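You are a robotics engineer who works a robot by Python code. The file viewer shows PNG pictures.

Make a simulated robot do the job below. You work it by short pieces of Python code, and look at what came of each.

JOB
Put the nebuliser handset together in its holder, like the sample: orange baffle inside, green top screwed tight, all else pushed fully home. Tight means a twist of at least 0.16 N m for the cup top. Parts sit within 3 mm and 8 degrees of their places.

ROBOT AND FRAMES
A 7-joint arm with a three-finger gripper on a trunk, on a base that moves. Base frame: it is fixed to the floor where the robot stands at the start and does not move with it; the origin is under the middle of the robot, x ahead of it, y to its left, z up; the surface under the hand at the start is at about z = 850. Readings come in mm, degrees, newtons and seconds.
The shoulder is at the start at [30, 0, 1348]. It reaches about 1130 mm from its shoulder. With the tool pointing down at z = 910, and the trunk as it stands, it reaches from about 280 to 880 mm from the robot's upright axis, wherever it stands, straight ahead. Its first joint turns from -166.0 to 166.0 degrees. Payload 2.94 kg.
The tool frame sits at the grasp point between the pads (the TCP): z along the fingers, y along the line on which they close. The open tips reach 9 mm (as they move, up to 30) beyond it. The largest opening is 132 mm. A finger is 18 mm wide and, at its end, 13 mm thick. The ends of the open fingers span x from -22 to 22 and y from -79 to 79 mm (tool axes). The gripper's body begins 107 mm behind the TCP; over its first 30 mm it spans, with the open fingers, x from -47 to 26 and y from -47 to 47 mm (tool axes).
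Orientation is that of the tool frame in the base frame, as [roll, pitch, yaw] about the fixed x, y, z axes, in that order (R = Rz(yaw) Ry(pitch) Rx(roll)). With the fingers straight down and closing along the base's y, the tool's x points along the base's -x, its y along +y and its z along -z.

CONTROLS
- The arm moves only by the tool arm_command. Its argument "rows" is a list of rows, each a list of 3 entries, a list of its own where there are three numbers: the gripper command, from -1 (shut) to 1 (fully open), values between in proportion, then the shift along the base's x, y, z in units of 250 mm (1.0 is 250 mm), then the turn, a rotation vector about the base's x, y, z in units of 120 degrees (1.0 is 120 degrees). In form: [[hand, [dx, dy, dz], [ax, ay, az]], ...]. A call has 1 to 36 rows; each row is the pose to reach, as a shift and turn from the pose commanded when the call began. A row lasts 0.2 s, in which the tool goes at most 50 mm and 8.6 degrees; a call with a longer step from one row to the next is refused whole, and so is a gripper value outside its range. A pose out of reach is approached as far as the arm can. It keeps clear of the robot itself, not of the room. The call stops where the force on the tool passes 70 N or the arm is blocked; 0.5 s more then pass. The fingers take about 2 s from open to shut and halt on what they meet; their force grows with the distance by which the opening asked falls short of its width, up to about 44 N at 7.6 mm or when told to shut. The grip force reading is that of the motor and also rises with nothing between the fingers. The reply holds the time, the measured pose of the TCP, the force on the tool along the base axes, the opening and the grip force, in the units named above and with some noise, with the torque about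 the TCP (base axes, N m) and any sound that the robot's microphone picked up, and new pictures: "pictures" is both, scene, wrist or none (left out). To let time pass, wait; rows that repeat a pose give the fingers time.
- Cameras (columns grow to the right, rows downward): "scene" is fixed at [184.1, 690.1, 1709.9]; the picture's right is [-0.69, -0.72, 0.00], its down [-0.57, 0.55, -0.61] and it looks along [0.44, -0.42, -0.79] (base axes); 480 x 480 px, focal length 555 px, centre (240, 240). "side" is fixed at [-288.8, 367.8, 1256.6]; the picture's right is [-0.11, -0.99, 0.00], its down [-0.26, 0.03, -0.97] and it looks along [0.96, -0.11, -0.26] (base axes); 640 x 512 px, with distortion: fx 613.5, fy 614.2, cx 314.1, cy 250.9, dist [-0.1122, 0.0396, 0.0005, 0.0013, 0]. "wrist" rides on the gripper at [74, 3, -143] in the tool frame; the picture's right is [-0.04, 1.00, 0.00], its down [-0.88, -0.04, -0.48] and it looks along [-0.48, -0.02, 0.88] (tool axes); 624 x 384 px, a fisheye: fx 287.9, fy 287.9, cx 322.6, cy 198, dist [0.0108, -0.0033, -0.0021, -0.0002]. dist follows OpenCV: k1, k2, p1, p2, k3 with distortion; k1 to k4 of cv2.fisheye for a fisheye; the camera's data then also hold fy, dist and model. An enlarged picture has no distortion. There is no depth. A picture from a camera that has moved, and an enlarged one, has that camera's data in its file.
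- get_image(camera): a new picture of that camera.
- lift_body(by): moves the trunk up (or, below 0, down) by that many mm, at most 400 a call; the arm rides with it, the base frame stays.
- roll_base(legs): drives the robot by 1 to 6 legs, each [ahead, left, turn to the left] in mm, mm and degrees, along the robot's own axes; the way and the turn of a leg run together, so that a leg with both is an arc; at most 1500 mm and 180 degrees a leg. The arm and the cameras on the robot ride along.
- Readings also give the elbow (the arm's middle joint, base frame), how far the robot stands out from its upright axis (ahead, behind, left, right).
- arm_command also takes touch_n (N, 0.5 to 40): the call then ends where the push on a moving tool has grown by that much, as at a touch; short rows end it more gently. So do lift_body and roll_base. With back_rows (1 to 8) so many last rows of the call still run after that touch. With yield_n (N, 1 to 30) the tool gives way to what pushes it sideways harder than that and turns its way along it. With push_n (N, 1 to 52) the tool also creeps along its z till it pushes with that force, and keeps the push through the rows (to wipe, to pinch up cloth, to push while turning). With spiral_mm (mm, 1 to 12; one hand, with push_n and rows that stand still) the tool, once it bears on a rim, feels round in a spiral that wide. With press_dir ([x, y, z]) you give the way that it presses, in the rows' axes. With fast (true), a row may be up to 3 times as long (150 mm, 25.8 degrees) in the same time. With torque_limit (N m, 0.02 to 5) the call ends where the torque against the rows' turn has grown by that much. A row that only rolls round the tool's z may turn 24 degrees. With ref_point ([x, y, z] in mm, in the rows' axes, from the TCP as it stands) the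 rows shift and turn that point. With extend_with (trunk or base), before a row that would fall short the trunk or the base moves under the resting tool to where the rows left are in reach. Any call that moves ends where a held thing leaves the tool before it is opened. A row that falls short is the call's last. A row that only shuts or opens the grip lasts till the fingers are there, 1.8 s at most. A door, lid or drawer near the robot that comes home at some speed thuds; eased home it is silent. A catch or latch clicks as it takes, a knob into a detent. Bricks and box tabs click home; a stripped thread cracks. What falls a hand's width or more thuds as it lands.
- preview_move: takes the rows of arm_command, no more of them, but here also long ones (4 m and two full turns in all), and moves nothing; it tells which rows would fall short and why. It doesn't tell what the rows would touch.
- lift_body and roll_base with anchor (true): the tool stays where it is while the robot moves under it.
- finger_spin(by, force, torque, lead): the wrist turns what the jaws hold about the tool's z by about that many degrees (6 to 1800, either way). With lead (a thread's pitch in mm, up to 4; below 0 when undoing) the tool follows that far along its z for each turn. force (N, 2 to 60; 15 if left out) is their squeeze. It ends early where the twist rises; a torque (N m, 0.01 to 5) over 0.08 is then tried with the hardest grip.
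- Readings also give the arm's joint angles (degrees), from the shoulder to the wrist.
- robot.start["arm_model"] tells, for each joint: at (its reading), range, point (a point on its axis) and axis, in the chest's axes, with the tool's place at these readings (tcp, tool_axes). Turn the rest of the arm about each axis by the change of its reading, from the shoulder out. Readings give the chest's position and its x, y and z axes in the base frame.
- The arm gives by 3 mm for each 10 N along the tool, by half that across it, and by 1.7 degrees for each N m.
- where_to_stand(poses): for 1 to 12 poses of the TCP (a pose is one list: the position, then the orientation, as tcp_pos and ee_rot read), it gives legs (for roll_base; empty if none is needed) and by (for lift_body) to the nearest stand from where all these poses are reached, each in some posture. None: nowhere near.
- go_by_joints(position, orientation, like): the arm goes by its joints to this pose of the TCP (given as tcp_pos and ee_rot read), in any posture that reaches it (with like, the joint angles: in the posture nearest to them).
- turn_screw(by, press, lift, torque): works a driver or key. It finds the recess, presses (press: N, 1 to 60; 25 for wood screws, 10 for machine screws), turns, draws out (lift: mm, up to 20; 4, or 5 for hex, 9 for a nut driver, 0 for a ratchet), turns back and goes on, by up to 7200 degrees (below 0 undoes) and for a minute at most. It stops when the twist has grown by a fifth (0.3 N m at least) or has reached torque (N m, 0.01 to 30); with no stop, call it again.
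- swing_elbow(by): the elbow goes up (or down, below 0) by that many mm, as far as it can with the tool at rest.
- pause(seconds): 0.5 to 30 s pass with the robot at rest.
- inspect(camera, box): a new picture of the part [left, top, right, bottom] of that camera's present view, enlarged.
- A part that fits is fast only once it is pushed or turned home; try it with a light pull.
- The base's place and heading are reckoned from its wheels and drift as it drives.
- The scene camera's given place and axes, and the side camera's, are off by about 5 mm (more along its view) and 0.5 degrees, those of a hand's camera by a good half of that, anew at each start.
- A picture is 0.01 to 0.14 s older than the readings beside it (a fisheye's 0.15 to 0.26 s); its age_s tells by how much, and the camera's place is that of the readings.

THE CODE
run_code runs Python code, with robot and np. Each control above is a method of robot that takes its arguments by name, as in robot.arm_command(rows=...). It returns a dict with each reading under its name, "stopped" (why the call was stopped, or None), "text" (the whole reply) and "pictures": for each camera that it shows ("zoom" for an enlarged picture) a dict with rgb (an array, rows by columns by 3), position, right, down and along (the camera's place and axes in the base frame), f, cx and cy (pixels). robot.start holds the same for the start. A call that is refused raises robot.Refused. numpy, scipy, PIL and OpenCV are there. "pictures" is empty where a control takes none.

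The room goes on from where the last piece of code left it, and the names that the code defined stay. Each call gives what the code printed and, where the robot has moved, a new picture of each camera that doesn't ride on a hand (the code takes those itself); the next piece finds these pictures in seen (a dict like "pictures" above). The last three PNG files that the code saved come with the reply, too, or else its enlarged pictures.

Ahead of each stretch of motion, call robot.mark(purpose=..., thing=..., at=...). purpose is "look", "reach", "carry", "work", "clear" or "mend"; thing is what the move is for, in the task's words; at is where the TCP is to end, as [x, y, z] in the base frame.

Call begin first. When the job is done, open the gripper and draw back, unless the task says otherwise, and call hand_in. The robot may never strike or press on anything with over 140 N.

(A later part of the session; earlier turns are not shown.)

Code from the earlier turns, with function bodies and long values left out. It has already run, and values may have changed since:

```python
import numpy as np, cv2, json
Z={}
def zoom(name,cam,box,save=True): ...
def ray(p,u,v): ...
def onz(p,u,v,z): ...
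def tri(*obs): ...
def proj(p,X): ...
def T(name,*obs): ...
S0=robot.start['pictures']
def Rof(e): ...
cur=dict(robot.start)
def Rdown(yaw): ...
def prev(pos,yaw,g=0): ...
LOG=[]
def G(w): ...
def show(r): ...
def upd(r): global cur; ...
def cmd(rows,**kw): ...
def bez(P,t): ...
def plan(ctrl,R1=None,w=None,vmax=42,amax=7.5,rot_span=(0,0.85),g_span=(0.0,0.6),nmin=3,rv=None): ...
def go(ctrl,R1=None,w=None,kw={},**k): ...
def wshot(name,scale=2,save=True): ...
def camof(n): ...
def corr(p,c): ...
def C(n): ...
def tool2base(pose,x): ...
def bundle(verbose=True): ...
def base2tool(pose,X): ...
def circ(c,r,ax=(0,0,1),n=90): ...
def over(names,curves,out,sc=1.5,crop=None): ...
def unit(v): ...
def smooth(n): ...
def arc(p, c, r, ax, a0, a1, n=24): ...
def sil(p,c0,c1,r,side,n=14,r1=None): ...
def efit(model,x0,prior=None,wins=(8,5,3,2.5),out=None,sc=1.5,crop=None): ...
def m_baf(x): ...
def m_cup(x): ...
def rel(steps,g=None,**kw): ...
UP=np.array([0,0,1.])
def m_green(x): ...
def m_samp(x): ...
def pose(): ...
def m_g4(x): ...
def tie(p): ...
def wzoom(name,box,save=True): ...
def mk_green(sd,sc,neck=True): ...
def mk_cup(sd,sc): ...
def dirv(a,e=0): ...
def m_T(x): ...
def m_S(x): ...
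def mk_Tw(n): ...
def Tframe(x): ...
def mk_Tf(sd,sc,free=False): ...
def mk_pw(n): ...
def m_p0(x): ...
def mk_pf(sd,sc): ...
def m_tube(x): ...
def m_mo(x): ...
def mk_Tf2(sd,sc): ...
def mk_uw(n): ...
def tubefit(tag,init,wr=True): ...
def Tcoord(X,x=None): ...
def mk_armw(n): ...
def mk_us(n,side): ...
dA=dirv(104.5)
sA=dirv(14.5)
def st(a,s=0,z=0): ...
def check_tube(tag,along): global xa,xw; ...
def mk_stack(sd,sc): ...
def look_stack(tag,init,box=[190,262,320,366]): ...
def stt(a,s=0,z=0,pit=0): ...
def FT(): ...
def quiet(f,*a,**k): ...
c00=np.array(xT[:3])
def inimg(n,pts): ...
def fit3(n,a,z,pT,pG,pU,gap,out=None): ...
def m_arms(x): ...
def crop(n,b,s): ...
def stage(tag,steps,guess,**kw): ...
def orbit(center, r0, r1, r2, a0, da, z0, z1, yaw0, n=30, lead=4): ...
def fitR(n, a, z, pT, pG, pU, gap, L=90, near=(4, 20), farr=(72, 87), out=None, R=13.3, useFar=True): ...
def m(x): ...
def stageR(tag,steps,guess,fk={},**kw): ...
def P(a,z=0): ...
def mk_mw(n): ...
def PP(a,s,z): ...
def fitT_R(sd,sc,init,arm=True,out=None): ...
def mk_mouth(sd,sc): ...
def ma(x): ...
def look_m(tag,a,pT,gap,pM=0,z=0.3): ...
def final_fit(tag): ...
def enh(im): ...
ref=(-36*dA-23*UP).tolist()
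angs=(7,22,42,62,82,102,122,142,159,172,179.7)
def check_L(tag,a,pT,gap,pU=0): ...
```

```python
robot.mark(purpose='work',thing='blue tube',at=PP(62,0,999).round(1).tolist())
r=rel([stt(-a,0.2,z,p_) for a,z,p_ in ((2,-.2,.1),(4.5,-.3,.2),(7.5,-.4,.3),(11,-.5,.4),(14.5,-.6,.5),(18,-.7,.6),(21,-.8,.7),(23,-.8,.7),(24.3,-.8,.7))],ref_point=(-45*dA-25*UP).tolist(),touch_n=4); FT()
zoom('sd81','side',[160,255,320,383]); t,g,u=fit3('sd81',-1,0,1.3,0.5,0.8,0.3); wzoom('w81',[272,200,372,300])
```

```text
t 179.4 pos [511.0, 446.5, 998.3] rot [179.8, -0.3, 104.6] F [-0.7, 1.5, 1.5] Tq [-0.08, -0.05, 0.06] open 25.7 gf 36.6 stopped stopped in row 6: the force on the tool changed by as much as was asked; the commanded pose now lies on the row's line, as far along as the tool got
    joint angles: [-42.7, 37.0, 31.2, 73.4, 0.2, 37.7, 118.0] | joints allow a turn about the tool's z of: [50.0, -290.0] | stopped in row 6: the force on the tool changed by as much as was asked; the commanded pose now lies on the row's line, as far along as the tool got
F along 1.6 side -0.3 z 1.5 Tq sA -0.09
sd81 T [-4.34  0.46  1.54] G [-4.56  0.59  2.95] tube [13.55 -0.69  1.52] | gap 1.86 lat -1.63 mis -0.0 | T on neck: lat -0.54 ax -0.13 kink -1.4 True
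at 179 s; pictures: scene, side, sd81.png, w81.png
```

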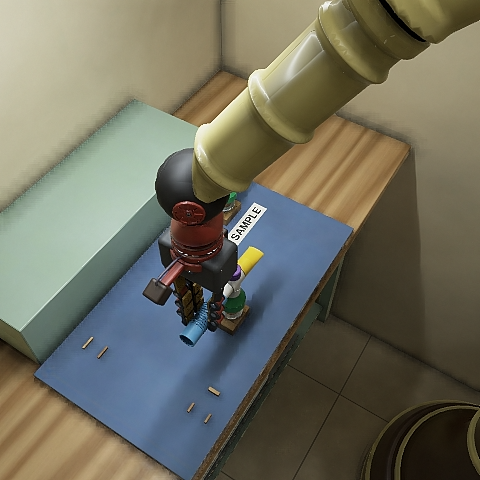

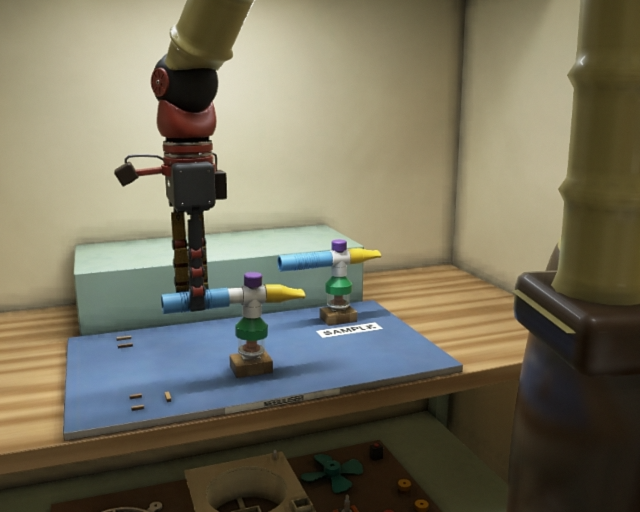

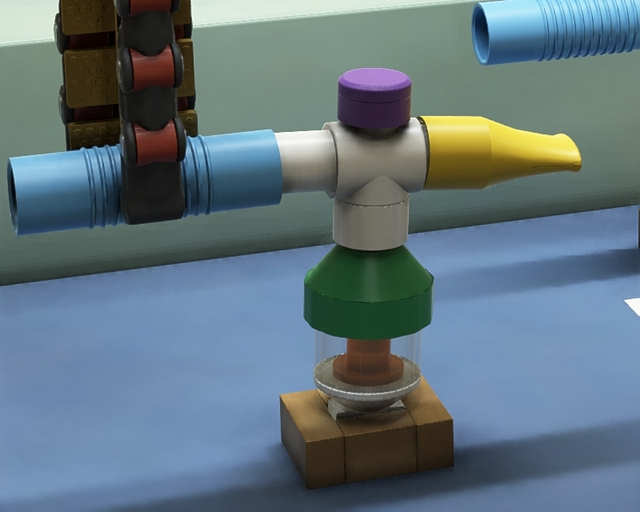

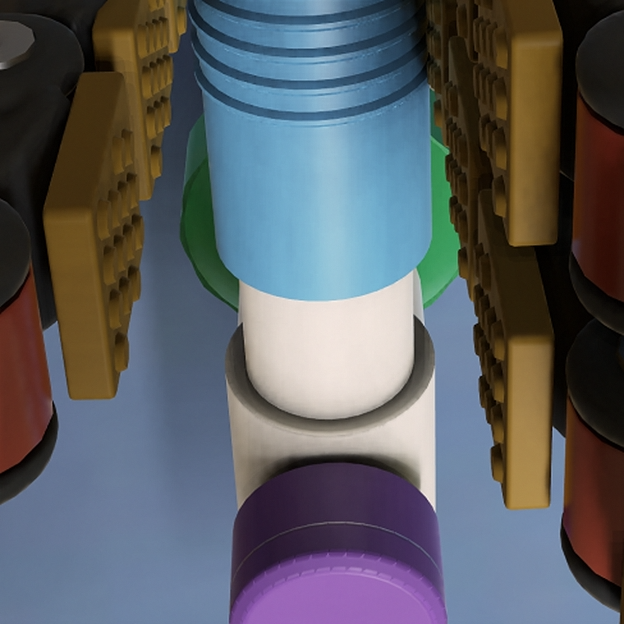

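```python
robot.mark(purpose='mend',thing='blue tube',at=PP(62,0,999).round(1).tolist())
r=rel([st(0,0.3,1.2),st(0,0.5,2.3),st(0,0.5,2.3),st(0,0.5,2.3)]); FT()
zoom('sd82','side',[140,255,290,375]); t,g,u=fit3('sd82',-2.8,0.5,1.5,1.7,0.4,17.5); wzoom('w82',[272,200,372,300])
```

```text
t 180.3 pos [510.2, 445.8, 1000.4] rot [179.9, -0.3, 104.6] F [0.1, -0.5, -0.7] Tq [0.01, 0.0, -0.01] open 25.7 gf 36.5 stopped None
    mean force: [-0.15, 0.2, -0.41] | joint angles: [-42.7, 36.8, 31.2, 73.5, 0.5, 37.8, 117.8] | joints allow a turn about the tool's z of: [50.0, -290.0]
F along 0.2 side -0.1 z -0.41 Tq sA 0.01
sd82 T [-3.3   0.3   2.62] G [-3.14  0.82  2.23] tube [30.38  2.51  0.32] | gap 17.74 lat 0.66 mis -2.3 | T on neck: lat 0.02 ax -0.51 kink 0.4 True
at 180 s; pictures: scene, side, sd82.png, w82.png
```

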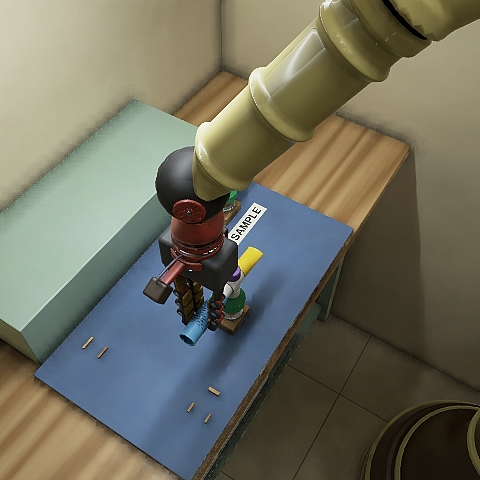

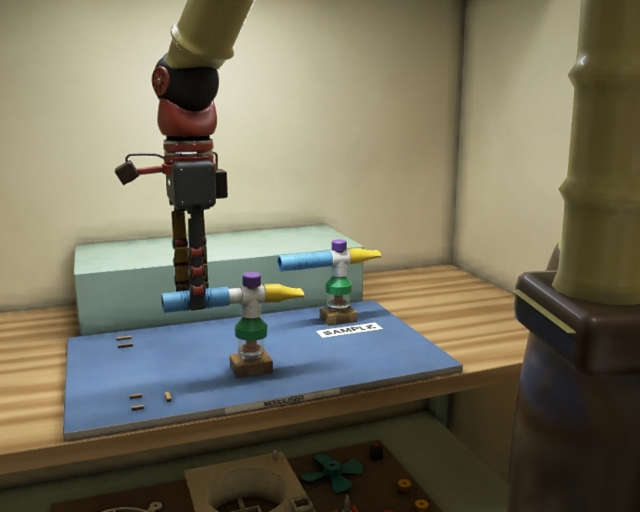

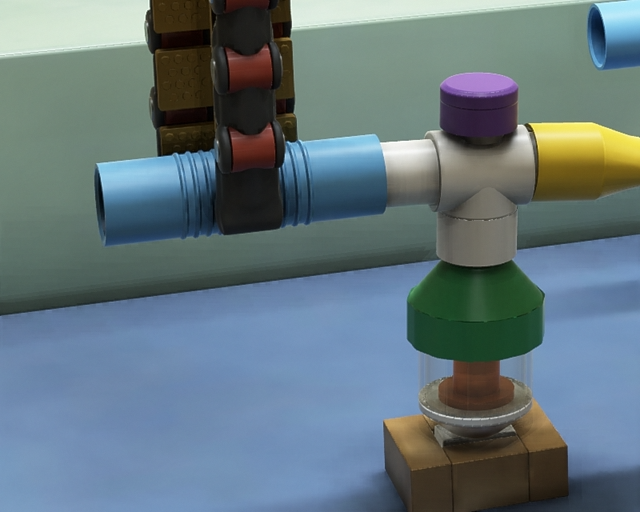

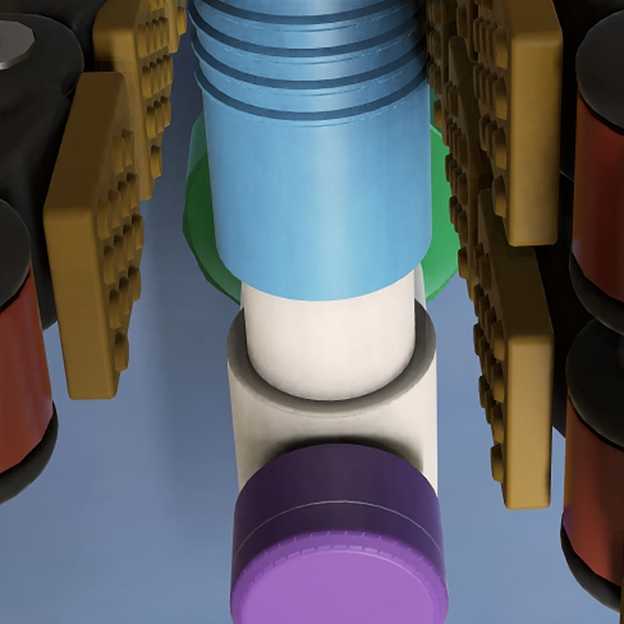

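```python
ref=(-42*dA-25*UP).tolist()
r=rel([stt(-1.5,0.2,-0.7,0.4),stt(-3.5,0.3,-1.2,0.8),stt(-5.5,0.3,-1.4,1.0),stt(-7,0.3,-1.5,1.0)],ref_point=ref,touch_n=4); FT()
zoom('sd83','side',[140,255,290,375]); t,g,u=fit3('sd83',-1.5,0,1.5,1,1.2,8.5)
```

```text
t 181.5 pos [512.4, 438.8, 999.9] rot [-179.9, -1.5, 104.6] F [-0.1, 0.5, 0.4] Tq [-0.01, -0.03, 0.02] open 25.7 gf 36.4 stopped None
    joint angles: [-41.7, 36.2, 31.6, 74.3, 2.1, 37.0, 115.4] | joints allow a turn about the tool's z of: [50.0, -280.0]
F along 0.5 side 0.0 z 0.4 Tq sA -0.02
sd83 T [-3.62 -0.18  2.63] G [-3.46  0.28  2.51] tube [23.72  0.96  1.27] | gap 11.36 lat -0.11 mis -1.4 | T on neck: lat -0.11 ax -0.46 kink 0.1 True
at 182 s; pictures: scene, side, sd83.png
```

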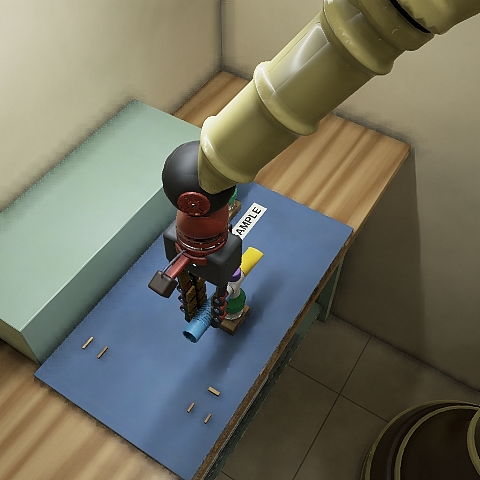

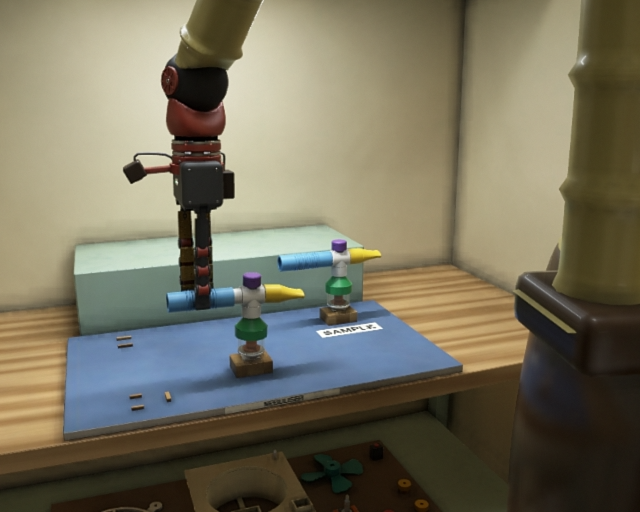

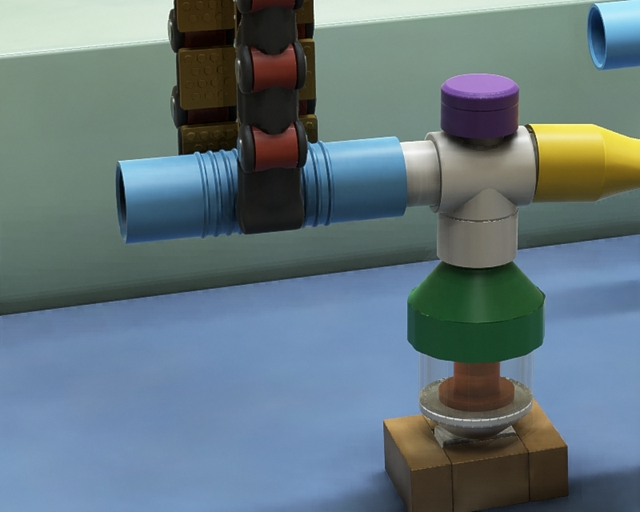

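```python
robot.mark(purpose='work',thing='blue tube',at=PP(62,0,999).round(1).tolist())
ref=(-40*dA-24*UP).tolist()
path=[(-1.5,0,0.7),(-4,0,1.3),(-6.5,0,1.5),(-9,-0.1,1.5),(-11.5,-0.1,1.6),(-14,0.2,2.6),(-16.5,0.5,3.6),(-18.5,0.6,4.2)]
r=rel([stt(a,0,z,p_) for a,z,p_ in path+path[-1:]*2],ref_point=ref,touch_n=10); FT()
zoom('sd84','side',[160,255,320,383]); t,g,u=fit3('sd84',-9.5,0.5,5.7,5.5,5.5,0); wzoom('w84',[272,200,372,300])
```

```text
t 183.7 pos [518.7, 420.0, 1003.6] rot [179.8, -6.2, 104.6] F [-1.5, 5.3, 1.9] Tq [0.2, 0.04, 0.01] open 25.7 gf 36.5 stopped None
    mean force: [-1.21, 5.06, 1.38] | joint angles: [-38.2, 33.5, 33.4, 76.9, 10.2, 33.7, 105.2] | joints allow a turn about the tool's z of: [60.0, -280.0]
F along 5.2 side 0.1 z 1.38 Tq sA 0.2
sd84 T [-9.61  0.67  5.89] G [-9.47  1.03  5.77] tube [5.99 1.75 6.14] | gap -0.36 lat -0.52 mis 0.3 | T on neck: lat -0.13 ax -0.35 kink 0.1 True
at 184 s; pictures: scene, side, sd84.png, w84.png
```

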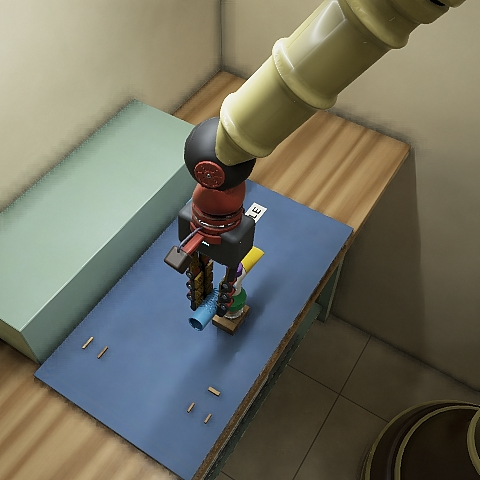

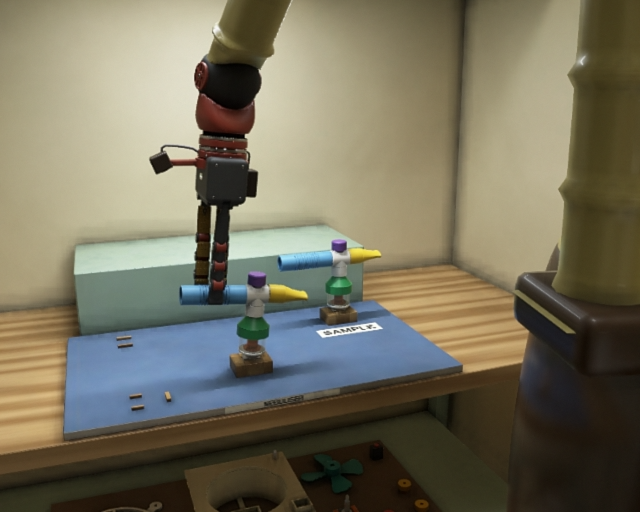

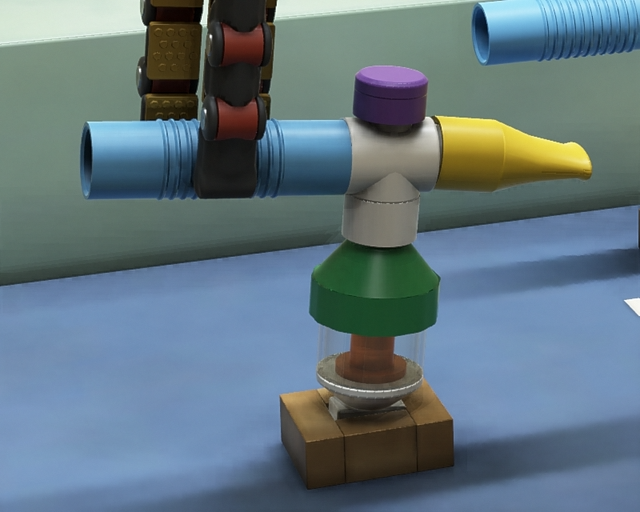

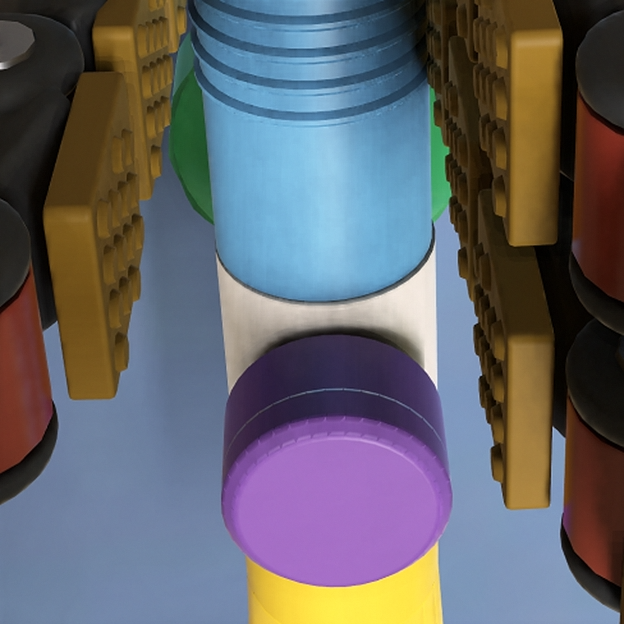

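```python
ref=(-39*dA-21*UP).tolist()
back=[(2,-0.6,-0.9),(4.5,-1.4,-2.3),(7,-2.2,-3.8),(9.2,-2.8,-5.1),(10.8,-3.1,-5.9),(10.8,-3.1,-5.9)]
r=rel([stt(a,0,z,p_) for a,z,p_ in back],ref_point=ref); FT()
zoom('sd85','side',[160,255,320,383]); t,g,u=fit3('sd85',-0.5,0,0.3,0.5,0.2,0); wzoom('w85',[272,200,372,300])
```

```text
t 185.1 pos [513.6, 430.4, 998.0] rot [179.9, 0.4, 104.6] F [0.5, 0.6, 1.8] Tq [-0.07, -0.05, 0.0] open 25.7 gf 35.7 stopped None
    joint angles: [-41.8, 36.5, 31.6, 74.3, -0.6, 37.2, 117.6] | joints allow a turn about the tool's z of: [50.0, -290.0]
F along 0.5 side 0.6 z 1.8 Tq sA -0.08
sd85 T [-0.32 -0.31 -0.24] G [-0.66  0.27  0.81] tube [15.4  -0.73 -0.39] | gap -0.28 lat -0.36 mis -0.1 | T on neck: lat -0.22 ax -0.57 kink -1.1 True
at 185 s; pictures: scene, side, sd85.png, w85.png
```

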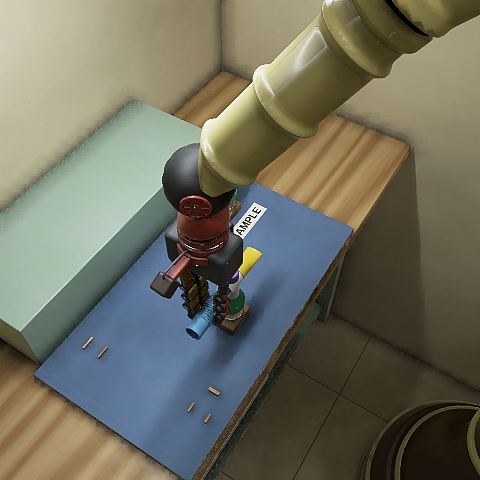

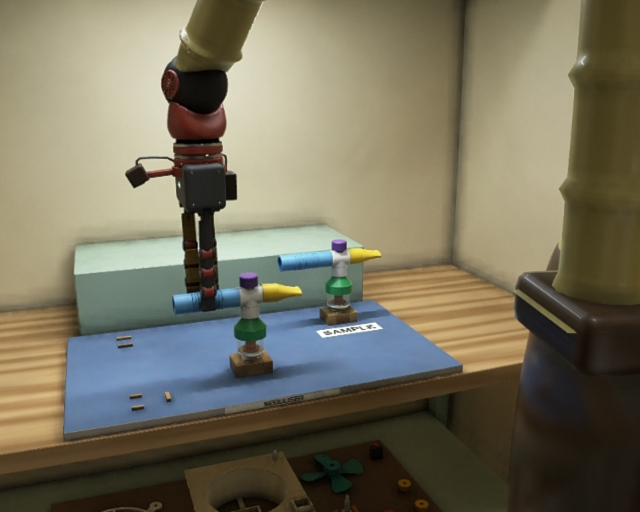

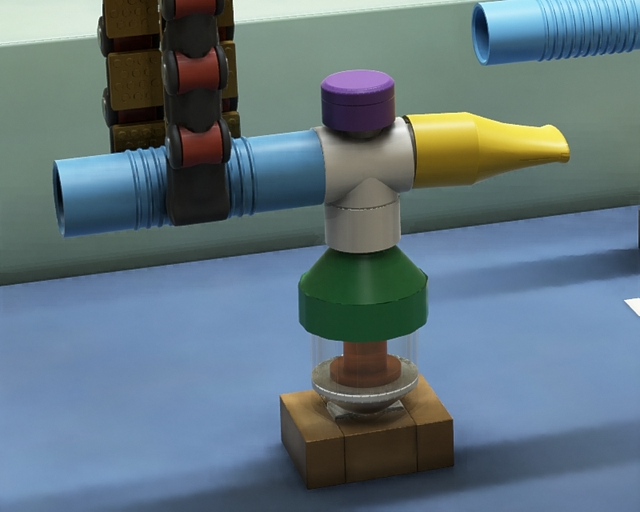

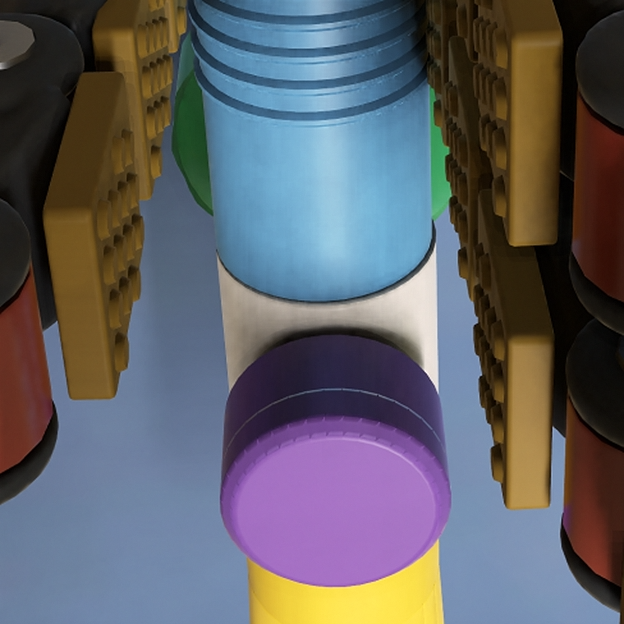

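```python
p0=np.array(cur['tcp_pos']); end=p0+[-45,0,140]
robot.mark(purpose='clear',thing='blue tube',at=end.round(1).tolist())
r=cmd([[G(46),[0,0,0.8/250],[0,0,0]]])
r=go([p0+[0,0,90],end],None,w=132,vmax=24,g_span=(0.35,1.0))
final_fit('b')
zoom('sd86','side',[160,230,390,390])
```

```text
t 186.2 pos [513.4, 430.3, 997.9] rot [179.9, 0.4, 104.7] F [0.8, 0.8, -0.5] Tq [0.01, -0.01, -0.01] open 45.9 gf 0.1 stopped None
    joint angles: [-41.8, 36.6, 31.6, 74.3, -0.5, 37.3, 117.6] | joints allow a turn about the tool's z of: [50.0, -290.0]
t 188.4 pos [471.8, 431.0, 1137.5] rot [179.8, -0.1, 104.5] F [-0.6, 0.2, 0.4] Tq [-0.02, 0.03, 0.02] open 131.6 gf 0.1 stopped None
    joint angles: [-44.2, 21.4, 29.2, 83.2, -0.1, 45.6, 119.8] | joints allow a turn about the tool's z of: [50.0, -290.0]
T [ 0.98 -0.12 -1.15]
tube [17.6   0.23 -4.6 ] socket err along/up 0.61 0.68 angle -3.5 centre err 2.1
mouth [-15.93   0.81   2.59] socket err along/up 0.93 0.59 angle 3.7 centre err 1.51
at 188 s; pictures: scene, side, o2.png, o1.png, sd86.png
```

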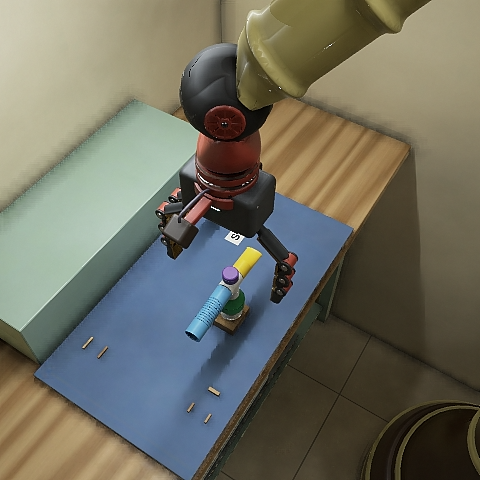

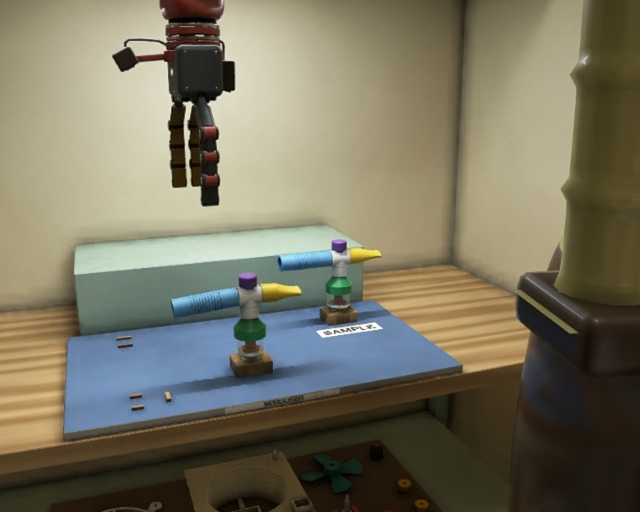

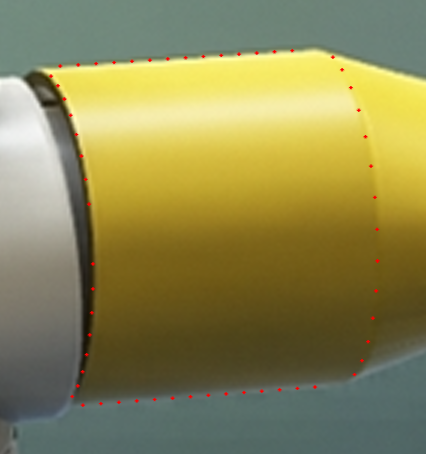

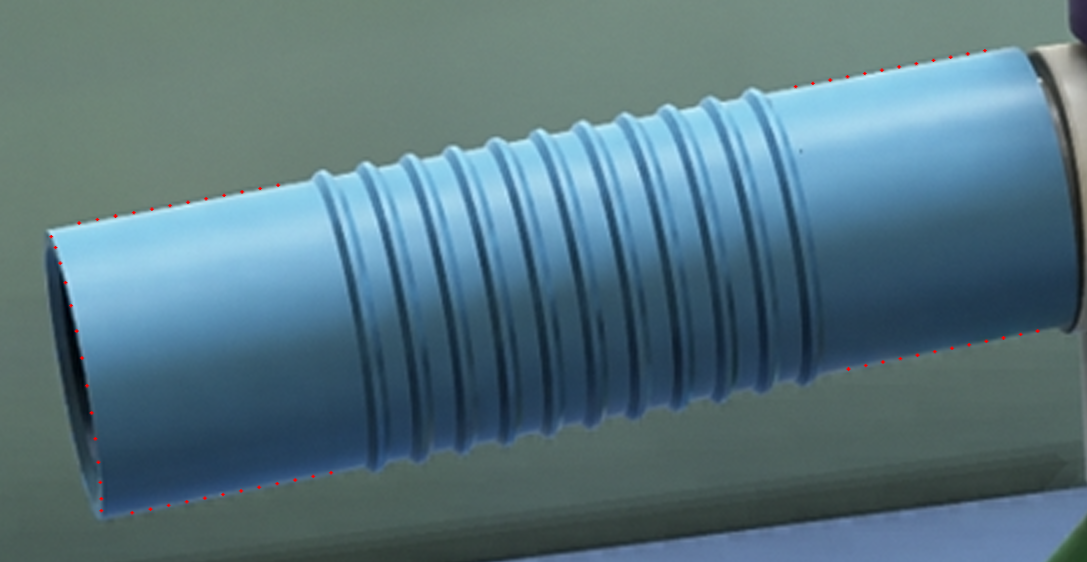

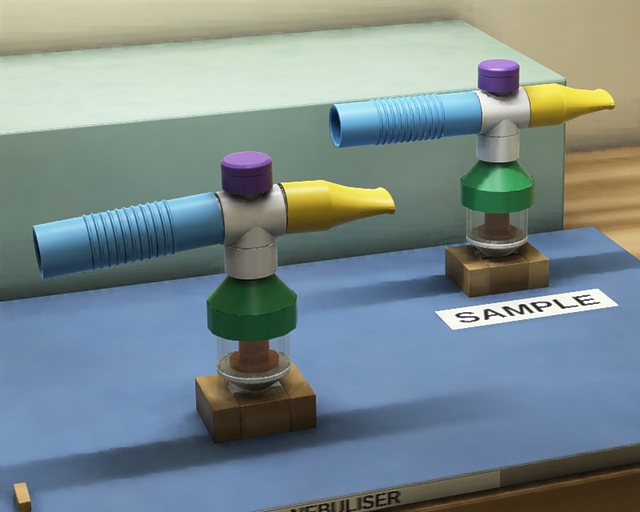

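```python
from PIL import Image
r1 = robot.inspect(camera='side', box=[130,230,400,450])
r2 = robot.get_image(camera='scene')
r3 = robot.get_image(camera='side')
Image.fromarray(r1['pictures']['zoom']['rgb']).save('/tmp/final_zoom.png')
Image.fromarray(r2['pictures']['scene']['rgb']).save('/tmp/final_scene.png')
Image.fromarray(r3['pictures']['side']['rgb']).save('/tmp/final_side.png')
print(r3['text'])
```

```text
taken
at 188 s; pictures: final_zoom.png, final_scene.png, final_side.png
```

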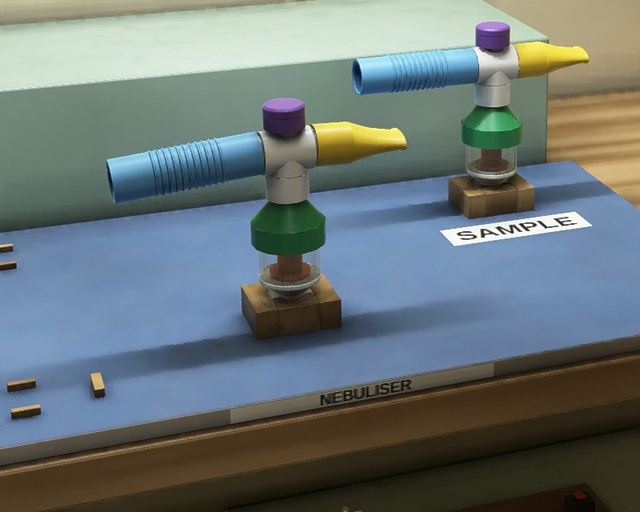

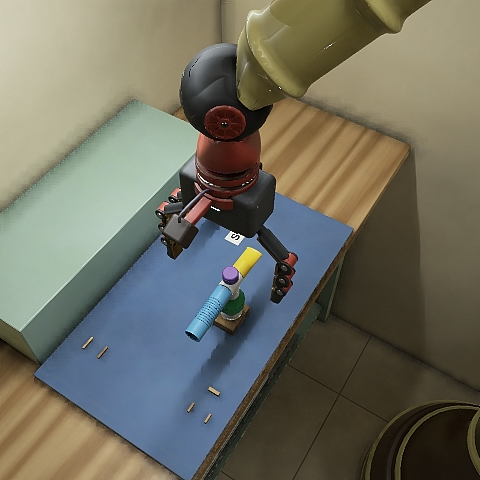

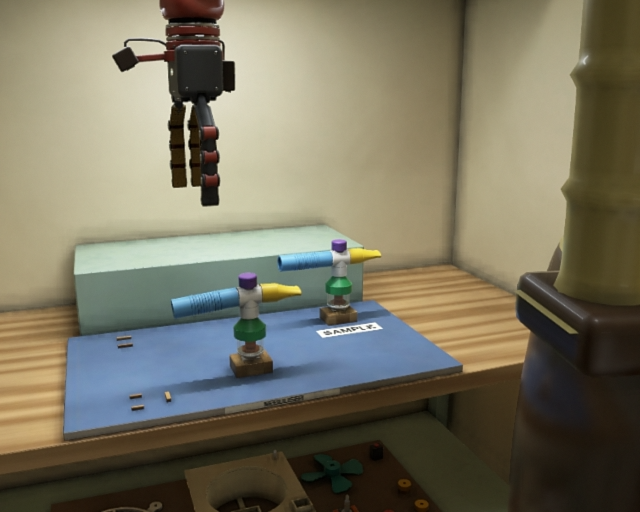

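```python
import types
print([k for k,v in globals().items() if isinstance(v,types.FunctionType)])
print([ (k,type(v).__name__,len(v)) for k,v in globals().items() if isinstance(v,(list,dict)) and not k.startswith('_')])
a = robot.inspect(camera='side', box=[215,265,285,325])['pictures']['zoom']['rgb']
b = robot.inspect(camera='side', box=[308,232,368,284])['pictures']['zoom']['rgb']
c = robot.inspect(camera='side', box=[200,280,306,365])['pictures']['zoom']['rgb']
Image.fromarray(a).save('/tmp/j_mine.png'); Image.fromarray(b).save('/tmp/j_sample.png')
old = Z['sd13']; old = old['rgb'] if isinstance(old,dict) else old
Image.fromarray(np.hstack([old,c]) if old.shape==c.shape else c).save('/tmp/top_cmp.png')
```

```text
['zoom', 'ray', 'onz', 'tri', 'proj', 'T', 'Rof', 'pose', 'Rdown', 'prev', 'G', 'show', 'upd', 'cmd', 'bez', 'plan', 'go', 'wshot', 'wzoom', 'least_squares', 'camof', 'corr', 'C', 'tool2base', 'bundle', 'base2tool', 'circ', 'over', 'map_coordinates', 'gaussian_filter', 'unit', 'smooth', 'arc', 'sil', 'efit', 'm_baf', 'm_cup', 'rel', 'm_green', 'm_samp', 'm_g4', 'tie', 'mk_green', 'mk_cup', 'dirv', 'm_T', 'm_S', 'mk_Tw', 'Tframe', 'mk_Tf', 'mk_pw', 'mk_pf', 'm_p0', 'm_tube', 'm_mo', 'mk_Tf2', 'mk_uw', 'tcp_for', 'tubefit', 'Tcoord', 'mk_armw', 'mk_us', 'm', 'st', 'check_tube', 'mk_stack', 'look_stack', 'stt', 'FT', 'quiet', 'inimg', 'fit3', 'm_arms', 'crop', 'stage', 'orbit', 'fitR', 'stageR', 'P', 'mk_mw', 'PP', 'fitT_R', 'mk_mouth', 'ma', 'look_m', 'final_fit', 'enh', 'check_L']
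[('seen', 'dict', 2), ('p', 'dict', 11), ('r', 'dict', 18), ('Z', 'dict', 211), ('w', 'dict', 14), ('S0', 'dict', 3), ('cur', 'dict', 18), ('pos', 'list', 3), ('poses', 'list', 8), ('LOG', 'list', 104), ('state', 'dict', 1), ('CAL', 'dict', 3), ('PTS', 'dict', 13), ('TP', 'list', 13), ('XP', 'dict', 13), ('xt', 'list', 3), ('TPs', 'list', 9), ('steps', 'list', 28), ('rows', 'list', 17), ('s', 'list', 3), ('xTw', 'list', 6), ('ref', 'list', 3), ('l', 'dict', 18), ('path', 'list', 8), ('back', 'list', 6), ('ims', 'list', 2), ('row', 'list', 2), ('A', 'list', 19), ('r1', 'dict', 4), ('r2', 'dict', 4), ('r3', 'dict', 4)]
at 188 s; pictures: j_mine.png, j_sample.png, top_cmp.png
```

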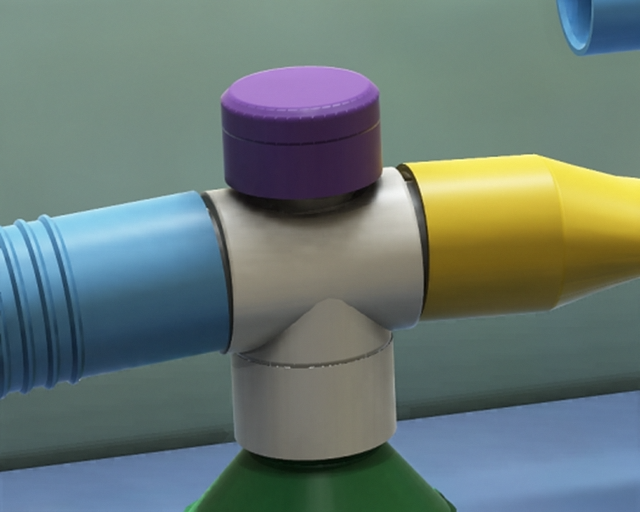

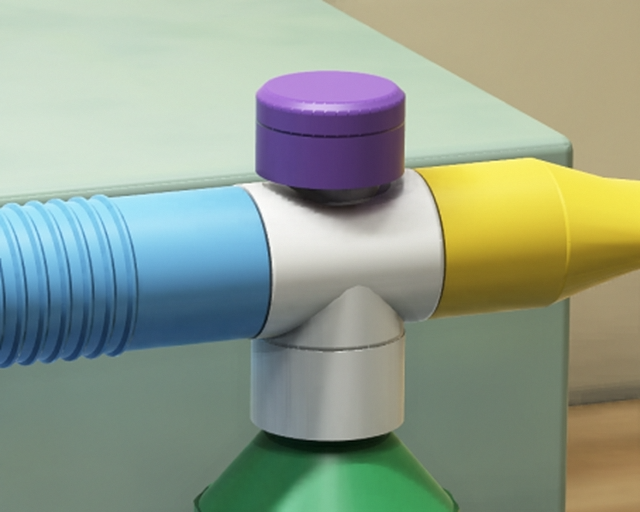

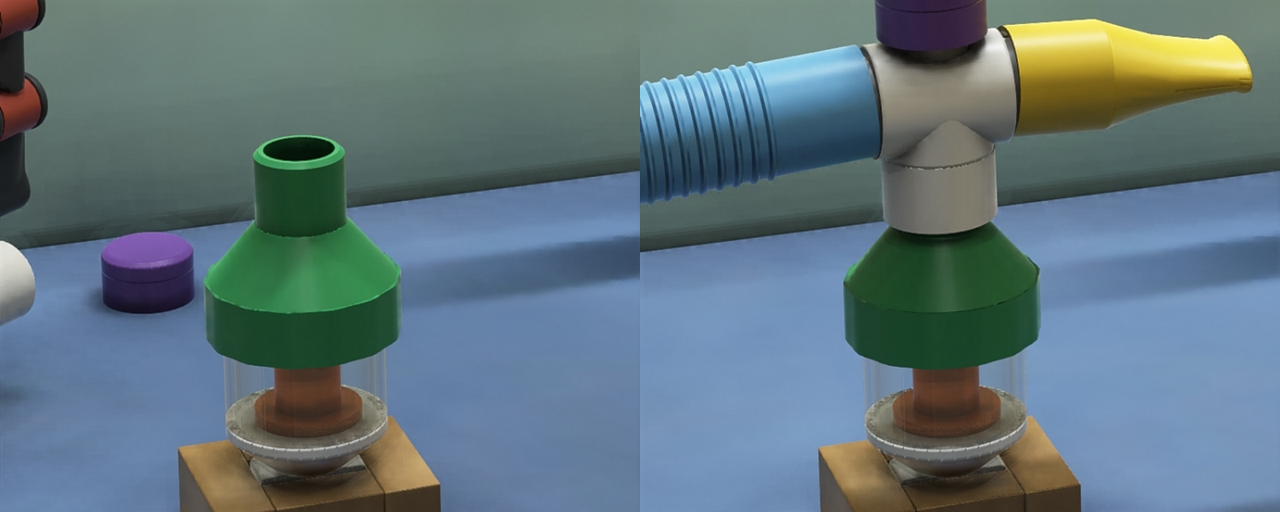

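```python
for i in (0,1,2,3,4,5,6,7,8,9,10,11,18,22,25,30,33,39,42,81,88,101):
    l=LOG[i]; print(i, round(l['time'],1), np.round(l['tcp_pos'],1).tolist(), np.round(l['ee_rot'],1).tolist(), np.round(l['wrist_force'],1).tolist(), l['opening'])
print(list(Z.keys()))
for k,v in S0.items():
    print(k, type(v), v['rgb'].shape if isinstance(v,dict) and 'rgb' in v else '')
Image.fromarray(S0['scene']['rgb']).resize((960,960),Image.LANCZOS).save('/tmp/s0_scene.png')
Image.fromarray(S0['side']['rgb']).resize((1280,1024),Image.LANCZOS).save('/tmp/s0_side.png')
```

```text
0 5.3 [505.5, 555.3, 962.7] [179.8, 0.0, 179.6] [-0.4, 0.3, 0.0] 41.8
1 6.6 [499.2, 556.7, 922.0] [-179.8, -0.1, -179.8] [0.4, -0.8, 0.8] 29.6
2 8.2 [498.8, 556.8, 921.9] [-179.7, -0.2, -179.8] [0.5, 0.6, 0.0] 14.3
3 10.9 [530.6, 369.1, 989.0] [179.8, 0.4, -179.8] [0.3, -1.5, -0.3] 14.3
4 13.7 [530.1, 371.7, 952.0] [179.6, 0.4, -179.8] [-1.2, -0.8, 8.6] 14.3
5 14.6 [530.5, 371.9, 951.9] [179.7, 0.4, -179.7] [-1.3, -0.3, 15.8] 14.3
6 15.9 [529.8, 371.9, 954.5] [179.7, 0.5, -179.7] [0.3, 0.6, -0.2] 14.3
7 16.8 [529.8, 371.7, 954.2] [179.7, 0.4, -179.7] [-0.4, 0.2, 2.6] 30.0
8 20.5 [639.4, 141.0, 950.5] [-179.8, 0.3, -95.2] [0.5, 0.2, 0.5] 42.2
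9 21.8 [635.5, 142.1, 920.2] [179.8, 0.1, -95.1] [0.4, 0.1, -0.6] 31.7
10 23.0 [636.1, 143.1, 918.5] [179.7, 0.0, -95.1] [0.5, 0.0, 0.4] 19.9
11 27.2 [529.9, 373.5, 986.8] [180.0, -0.1, 5.1] [0.2, -0.3, 0.1] 19.9
18 43.1 [529.9, 373.2, 971.9] [-179.6, -0.2, -168.8] [-0.2, -1.2, 3.4] 19.9
22 49.7 [601.4, 473.4, 907.6] [-180.0, -0.1, 141.2] [0.4, 0.9, 0.3] 25.7
25 56.8 [532.4, 373.1, 992.2] [179.9, 0.0, 103.9] [-2.0, -0.9, 17.9] 25.7
30 64.5 [691.7, 413.7, 894.0] [179.5, -0.3, 103.9] [-0.3, -0.6, 0.7] 25.2
33 71.4 [531.8, 371.9, 1022.8] [-180.0, 0.3, 104.2] [-1.8, -1.1, 17.8] 25.2
39 81.3 [642.4, 573.2, 897.4] [180.0, -0.1, 104.2] [-0.2, -0.3, 0.5] 25.6
42 88.3 [514.7, 429.1, 1000.0] [-179.9, 0.0, 104.2] [-0.2, 1.1, 0.8] 25.6
81 150.2 [447.0, 509.3, 897.1] [-179.9, -0.1, -75.3] [0.5, 0.6, 0.5] 27.0
88 162.5 [534.7, 348.4, 1005.0] [-179.8, -8.9, -76.6] [3.9, -15.5, 7.1] 27.0
101 185.1 [513.6, 430.4, 998.0] [179.9, 0.4, 104.6] [0.5, 0.6, 1.8] 25.7
['sc_cup', 'sc_T', 'sc_baf', 'sd_cup', 'sd_T', 'sd_baf', 'sc_tube', 'sd_tube', 'w0', 'w_cup', 'w_T', 'w_green', 'sd_s', 'sd_green', 'sc_green', 'sc_s', 'sd_lab', 'sd_s2', 'sd_g', 'sc_g', 'sc0', 'sd0', 'w1', 'w1_baf', 'sd1', 'sc1', 'w1_mouth', 'w1_cup', 'w1_tube', 'w2_baf', 'sd2', 'w3_baf', 'sd3', 'sc3', 'sd4', 'sd5', 'w4', 'w4_g', 'sd6', 'sd6c', 'w5_g', 'sd7', 'w6_g', 'sd8', 'sc8', 'sd9', 'sc9', 'sd10', 'sc10', 'sd11', 'sc11', 'sd12', 'sc12', 'w7_T', 'sd13', 'sd13T', 'sc13', 'w8_T', 'sd14', 'sc14', 'w9_T', 'sd15', 'sc15', 'sd16', 'sc16', 'sd17', 'sc17', 'w10_p', 'sd18', 'sc18', 'w11_p', 'sd19', 'sc19', 'w12_p', 'sd20', 'sc20', 'sd21', 'sc21', 'sd22', 'sc22', 'sd23', 'sc23', 'w13_u', 'sd24', 'sc24', 'w14_u', 'sd25', 'sc25', 'sd26', 'sc26', 'w15_u', 'sd27', 'w27', 'sd28', 'w28', 'sd29', 'w29', 'sc29', 'sd29f', 'sd30', 'w30', 'sd31',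 'w31', 'sd31b', 'sd32', 'w32', 'sd32b', 'sdA', 'sdB', 'w33', 'sd33b', 'sd34b', 'sd34f', 'sd35', 'sd36b', 'w36', 'sd37', 'sd38', 'sc38', 'w38', 'sd39', 'sd40', 'w40', 'sd41', 'sd42', 'w42', 'sd43', 'w43', 'sd44', 'sd45', 'sd46', 'w46', 'tmp', 'w47', 'sd48', 'w48', 'sc48', 'sd49', 'w50', 'sd49z', 'sc49z', 'sc49', 'sd50', 'sd51', 'sd52', 'sd53', 'w53', 'sd54', 'sd55', 'sd56', 'sc56', 'w56', 'sd57', 'sd58', 'w58', 'sd59', 'sd60', 'sd61', 'w61', 'sd62', 'sd63', 'w63', 'w64', 'sd64', 'w65', 'sd66', 'sc66', 'w66', 'sd67', 'sd68', 'sd69', 'w69', 'sd70', 'sd71', 'w71', 'sd72', 'w72', 'sd73', 'w73', 'sd73b', 'sd74', 'w74', 'sd74b', 'sd75', 'sd75z', 'sc75', 'sdLa', 'sdRa', 'sdBa', 'sd76', 'sc76', 'w77', 'sd77', 'sd78', 'sd79', 'w79', 'sd80', 'w80', 'sd81', 'w81', 'sd82', 'w82', 'sd83', 'sd84', 'w84', 'sd85', 'w85', 'sdLb', 'sdRb', 'sdBb', 'sd86']
scene <class 'dict'> (480, 480, 3)
wrist <class 'dict'> (384, 624, 3)
side <class 'dict'> (512, 640, 3)
at 188 s; pictures: s0_scene.png, s0_side.png
```

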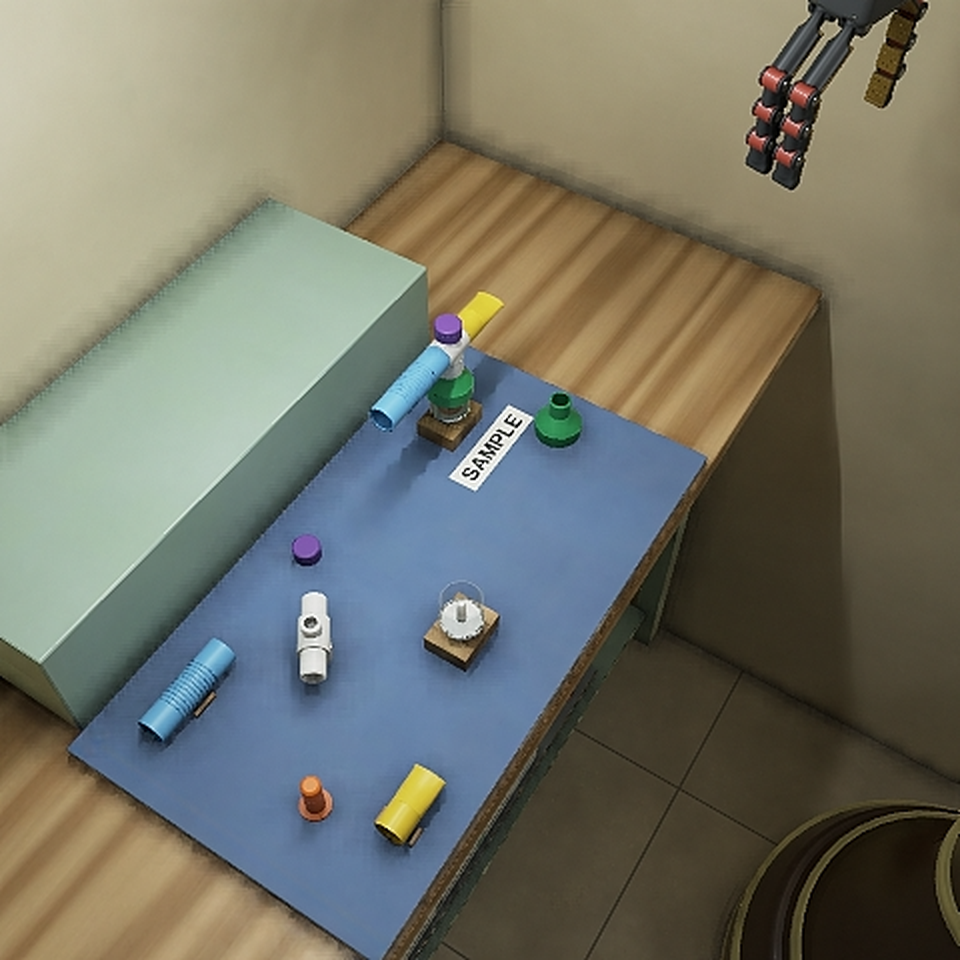

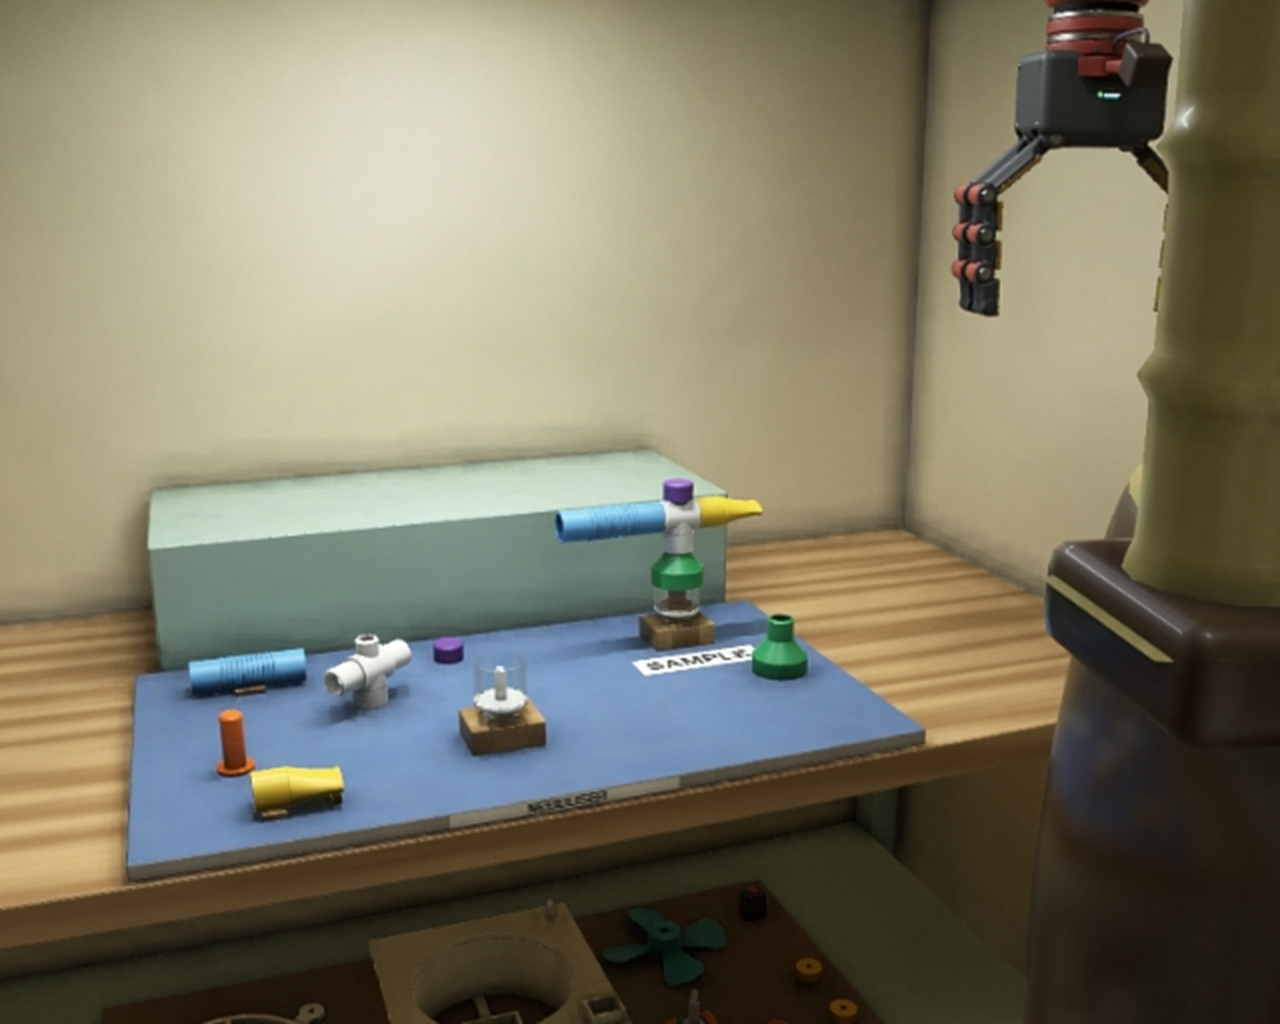

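Request:
hand_in()

```text
Handed in.
```

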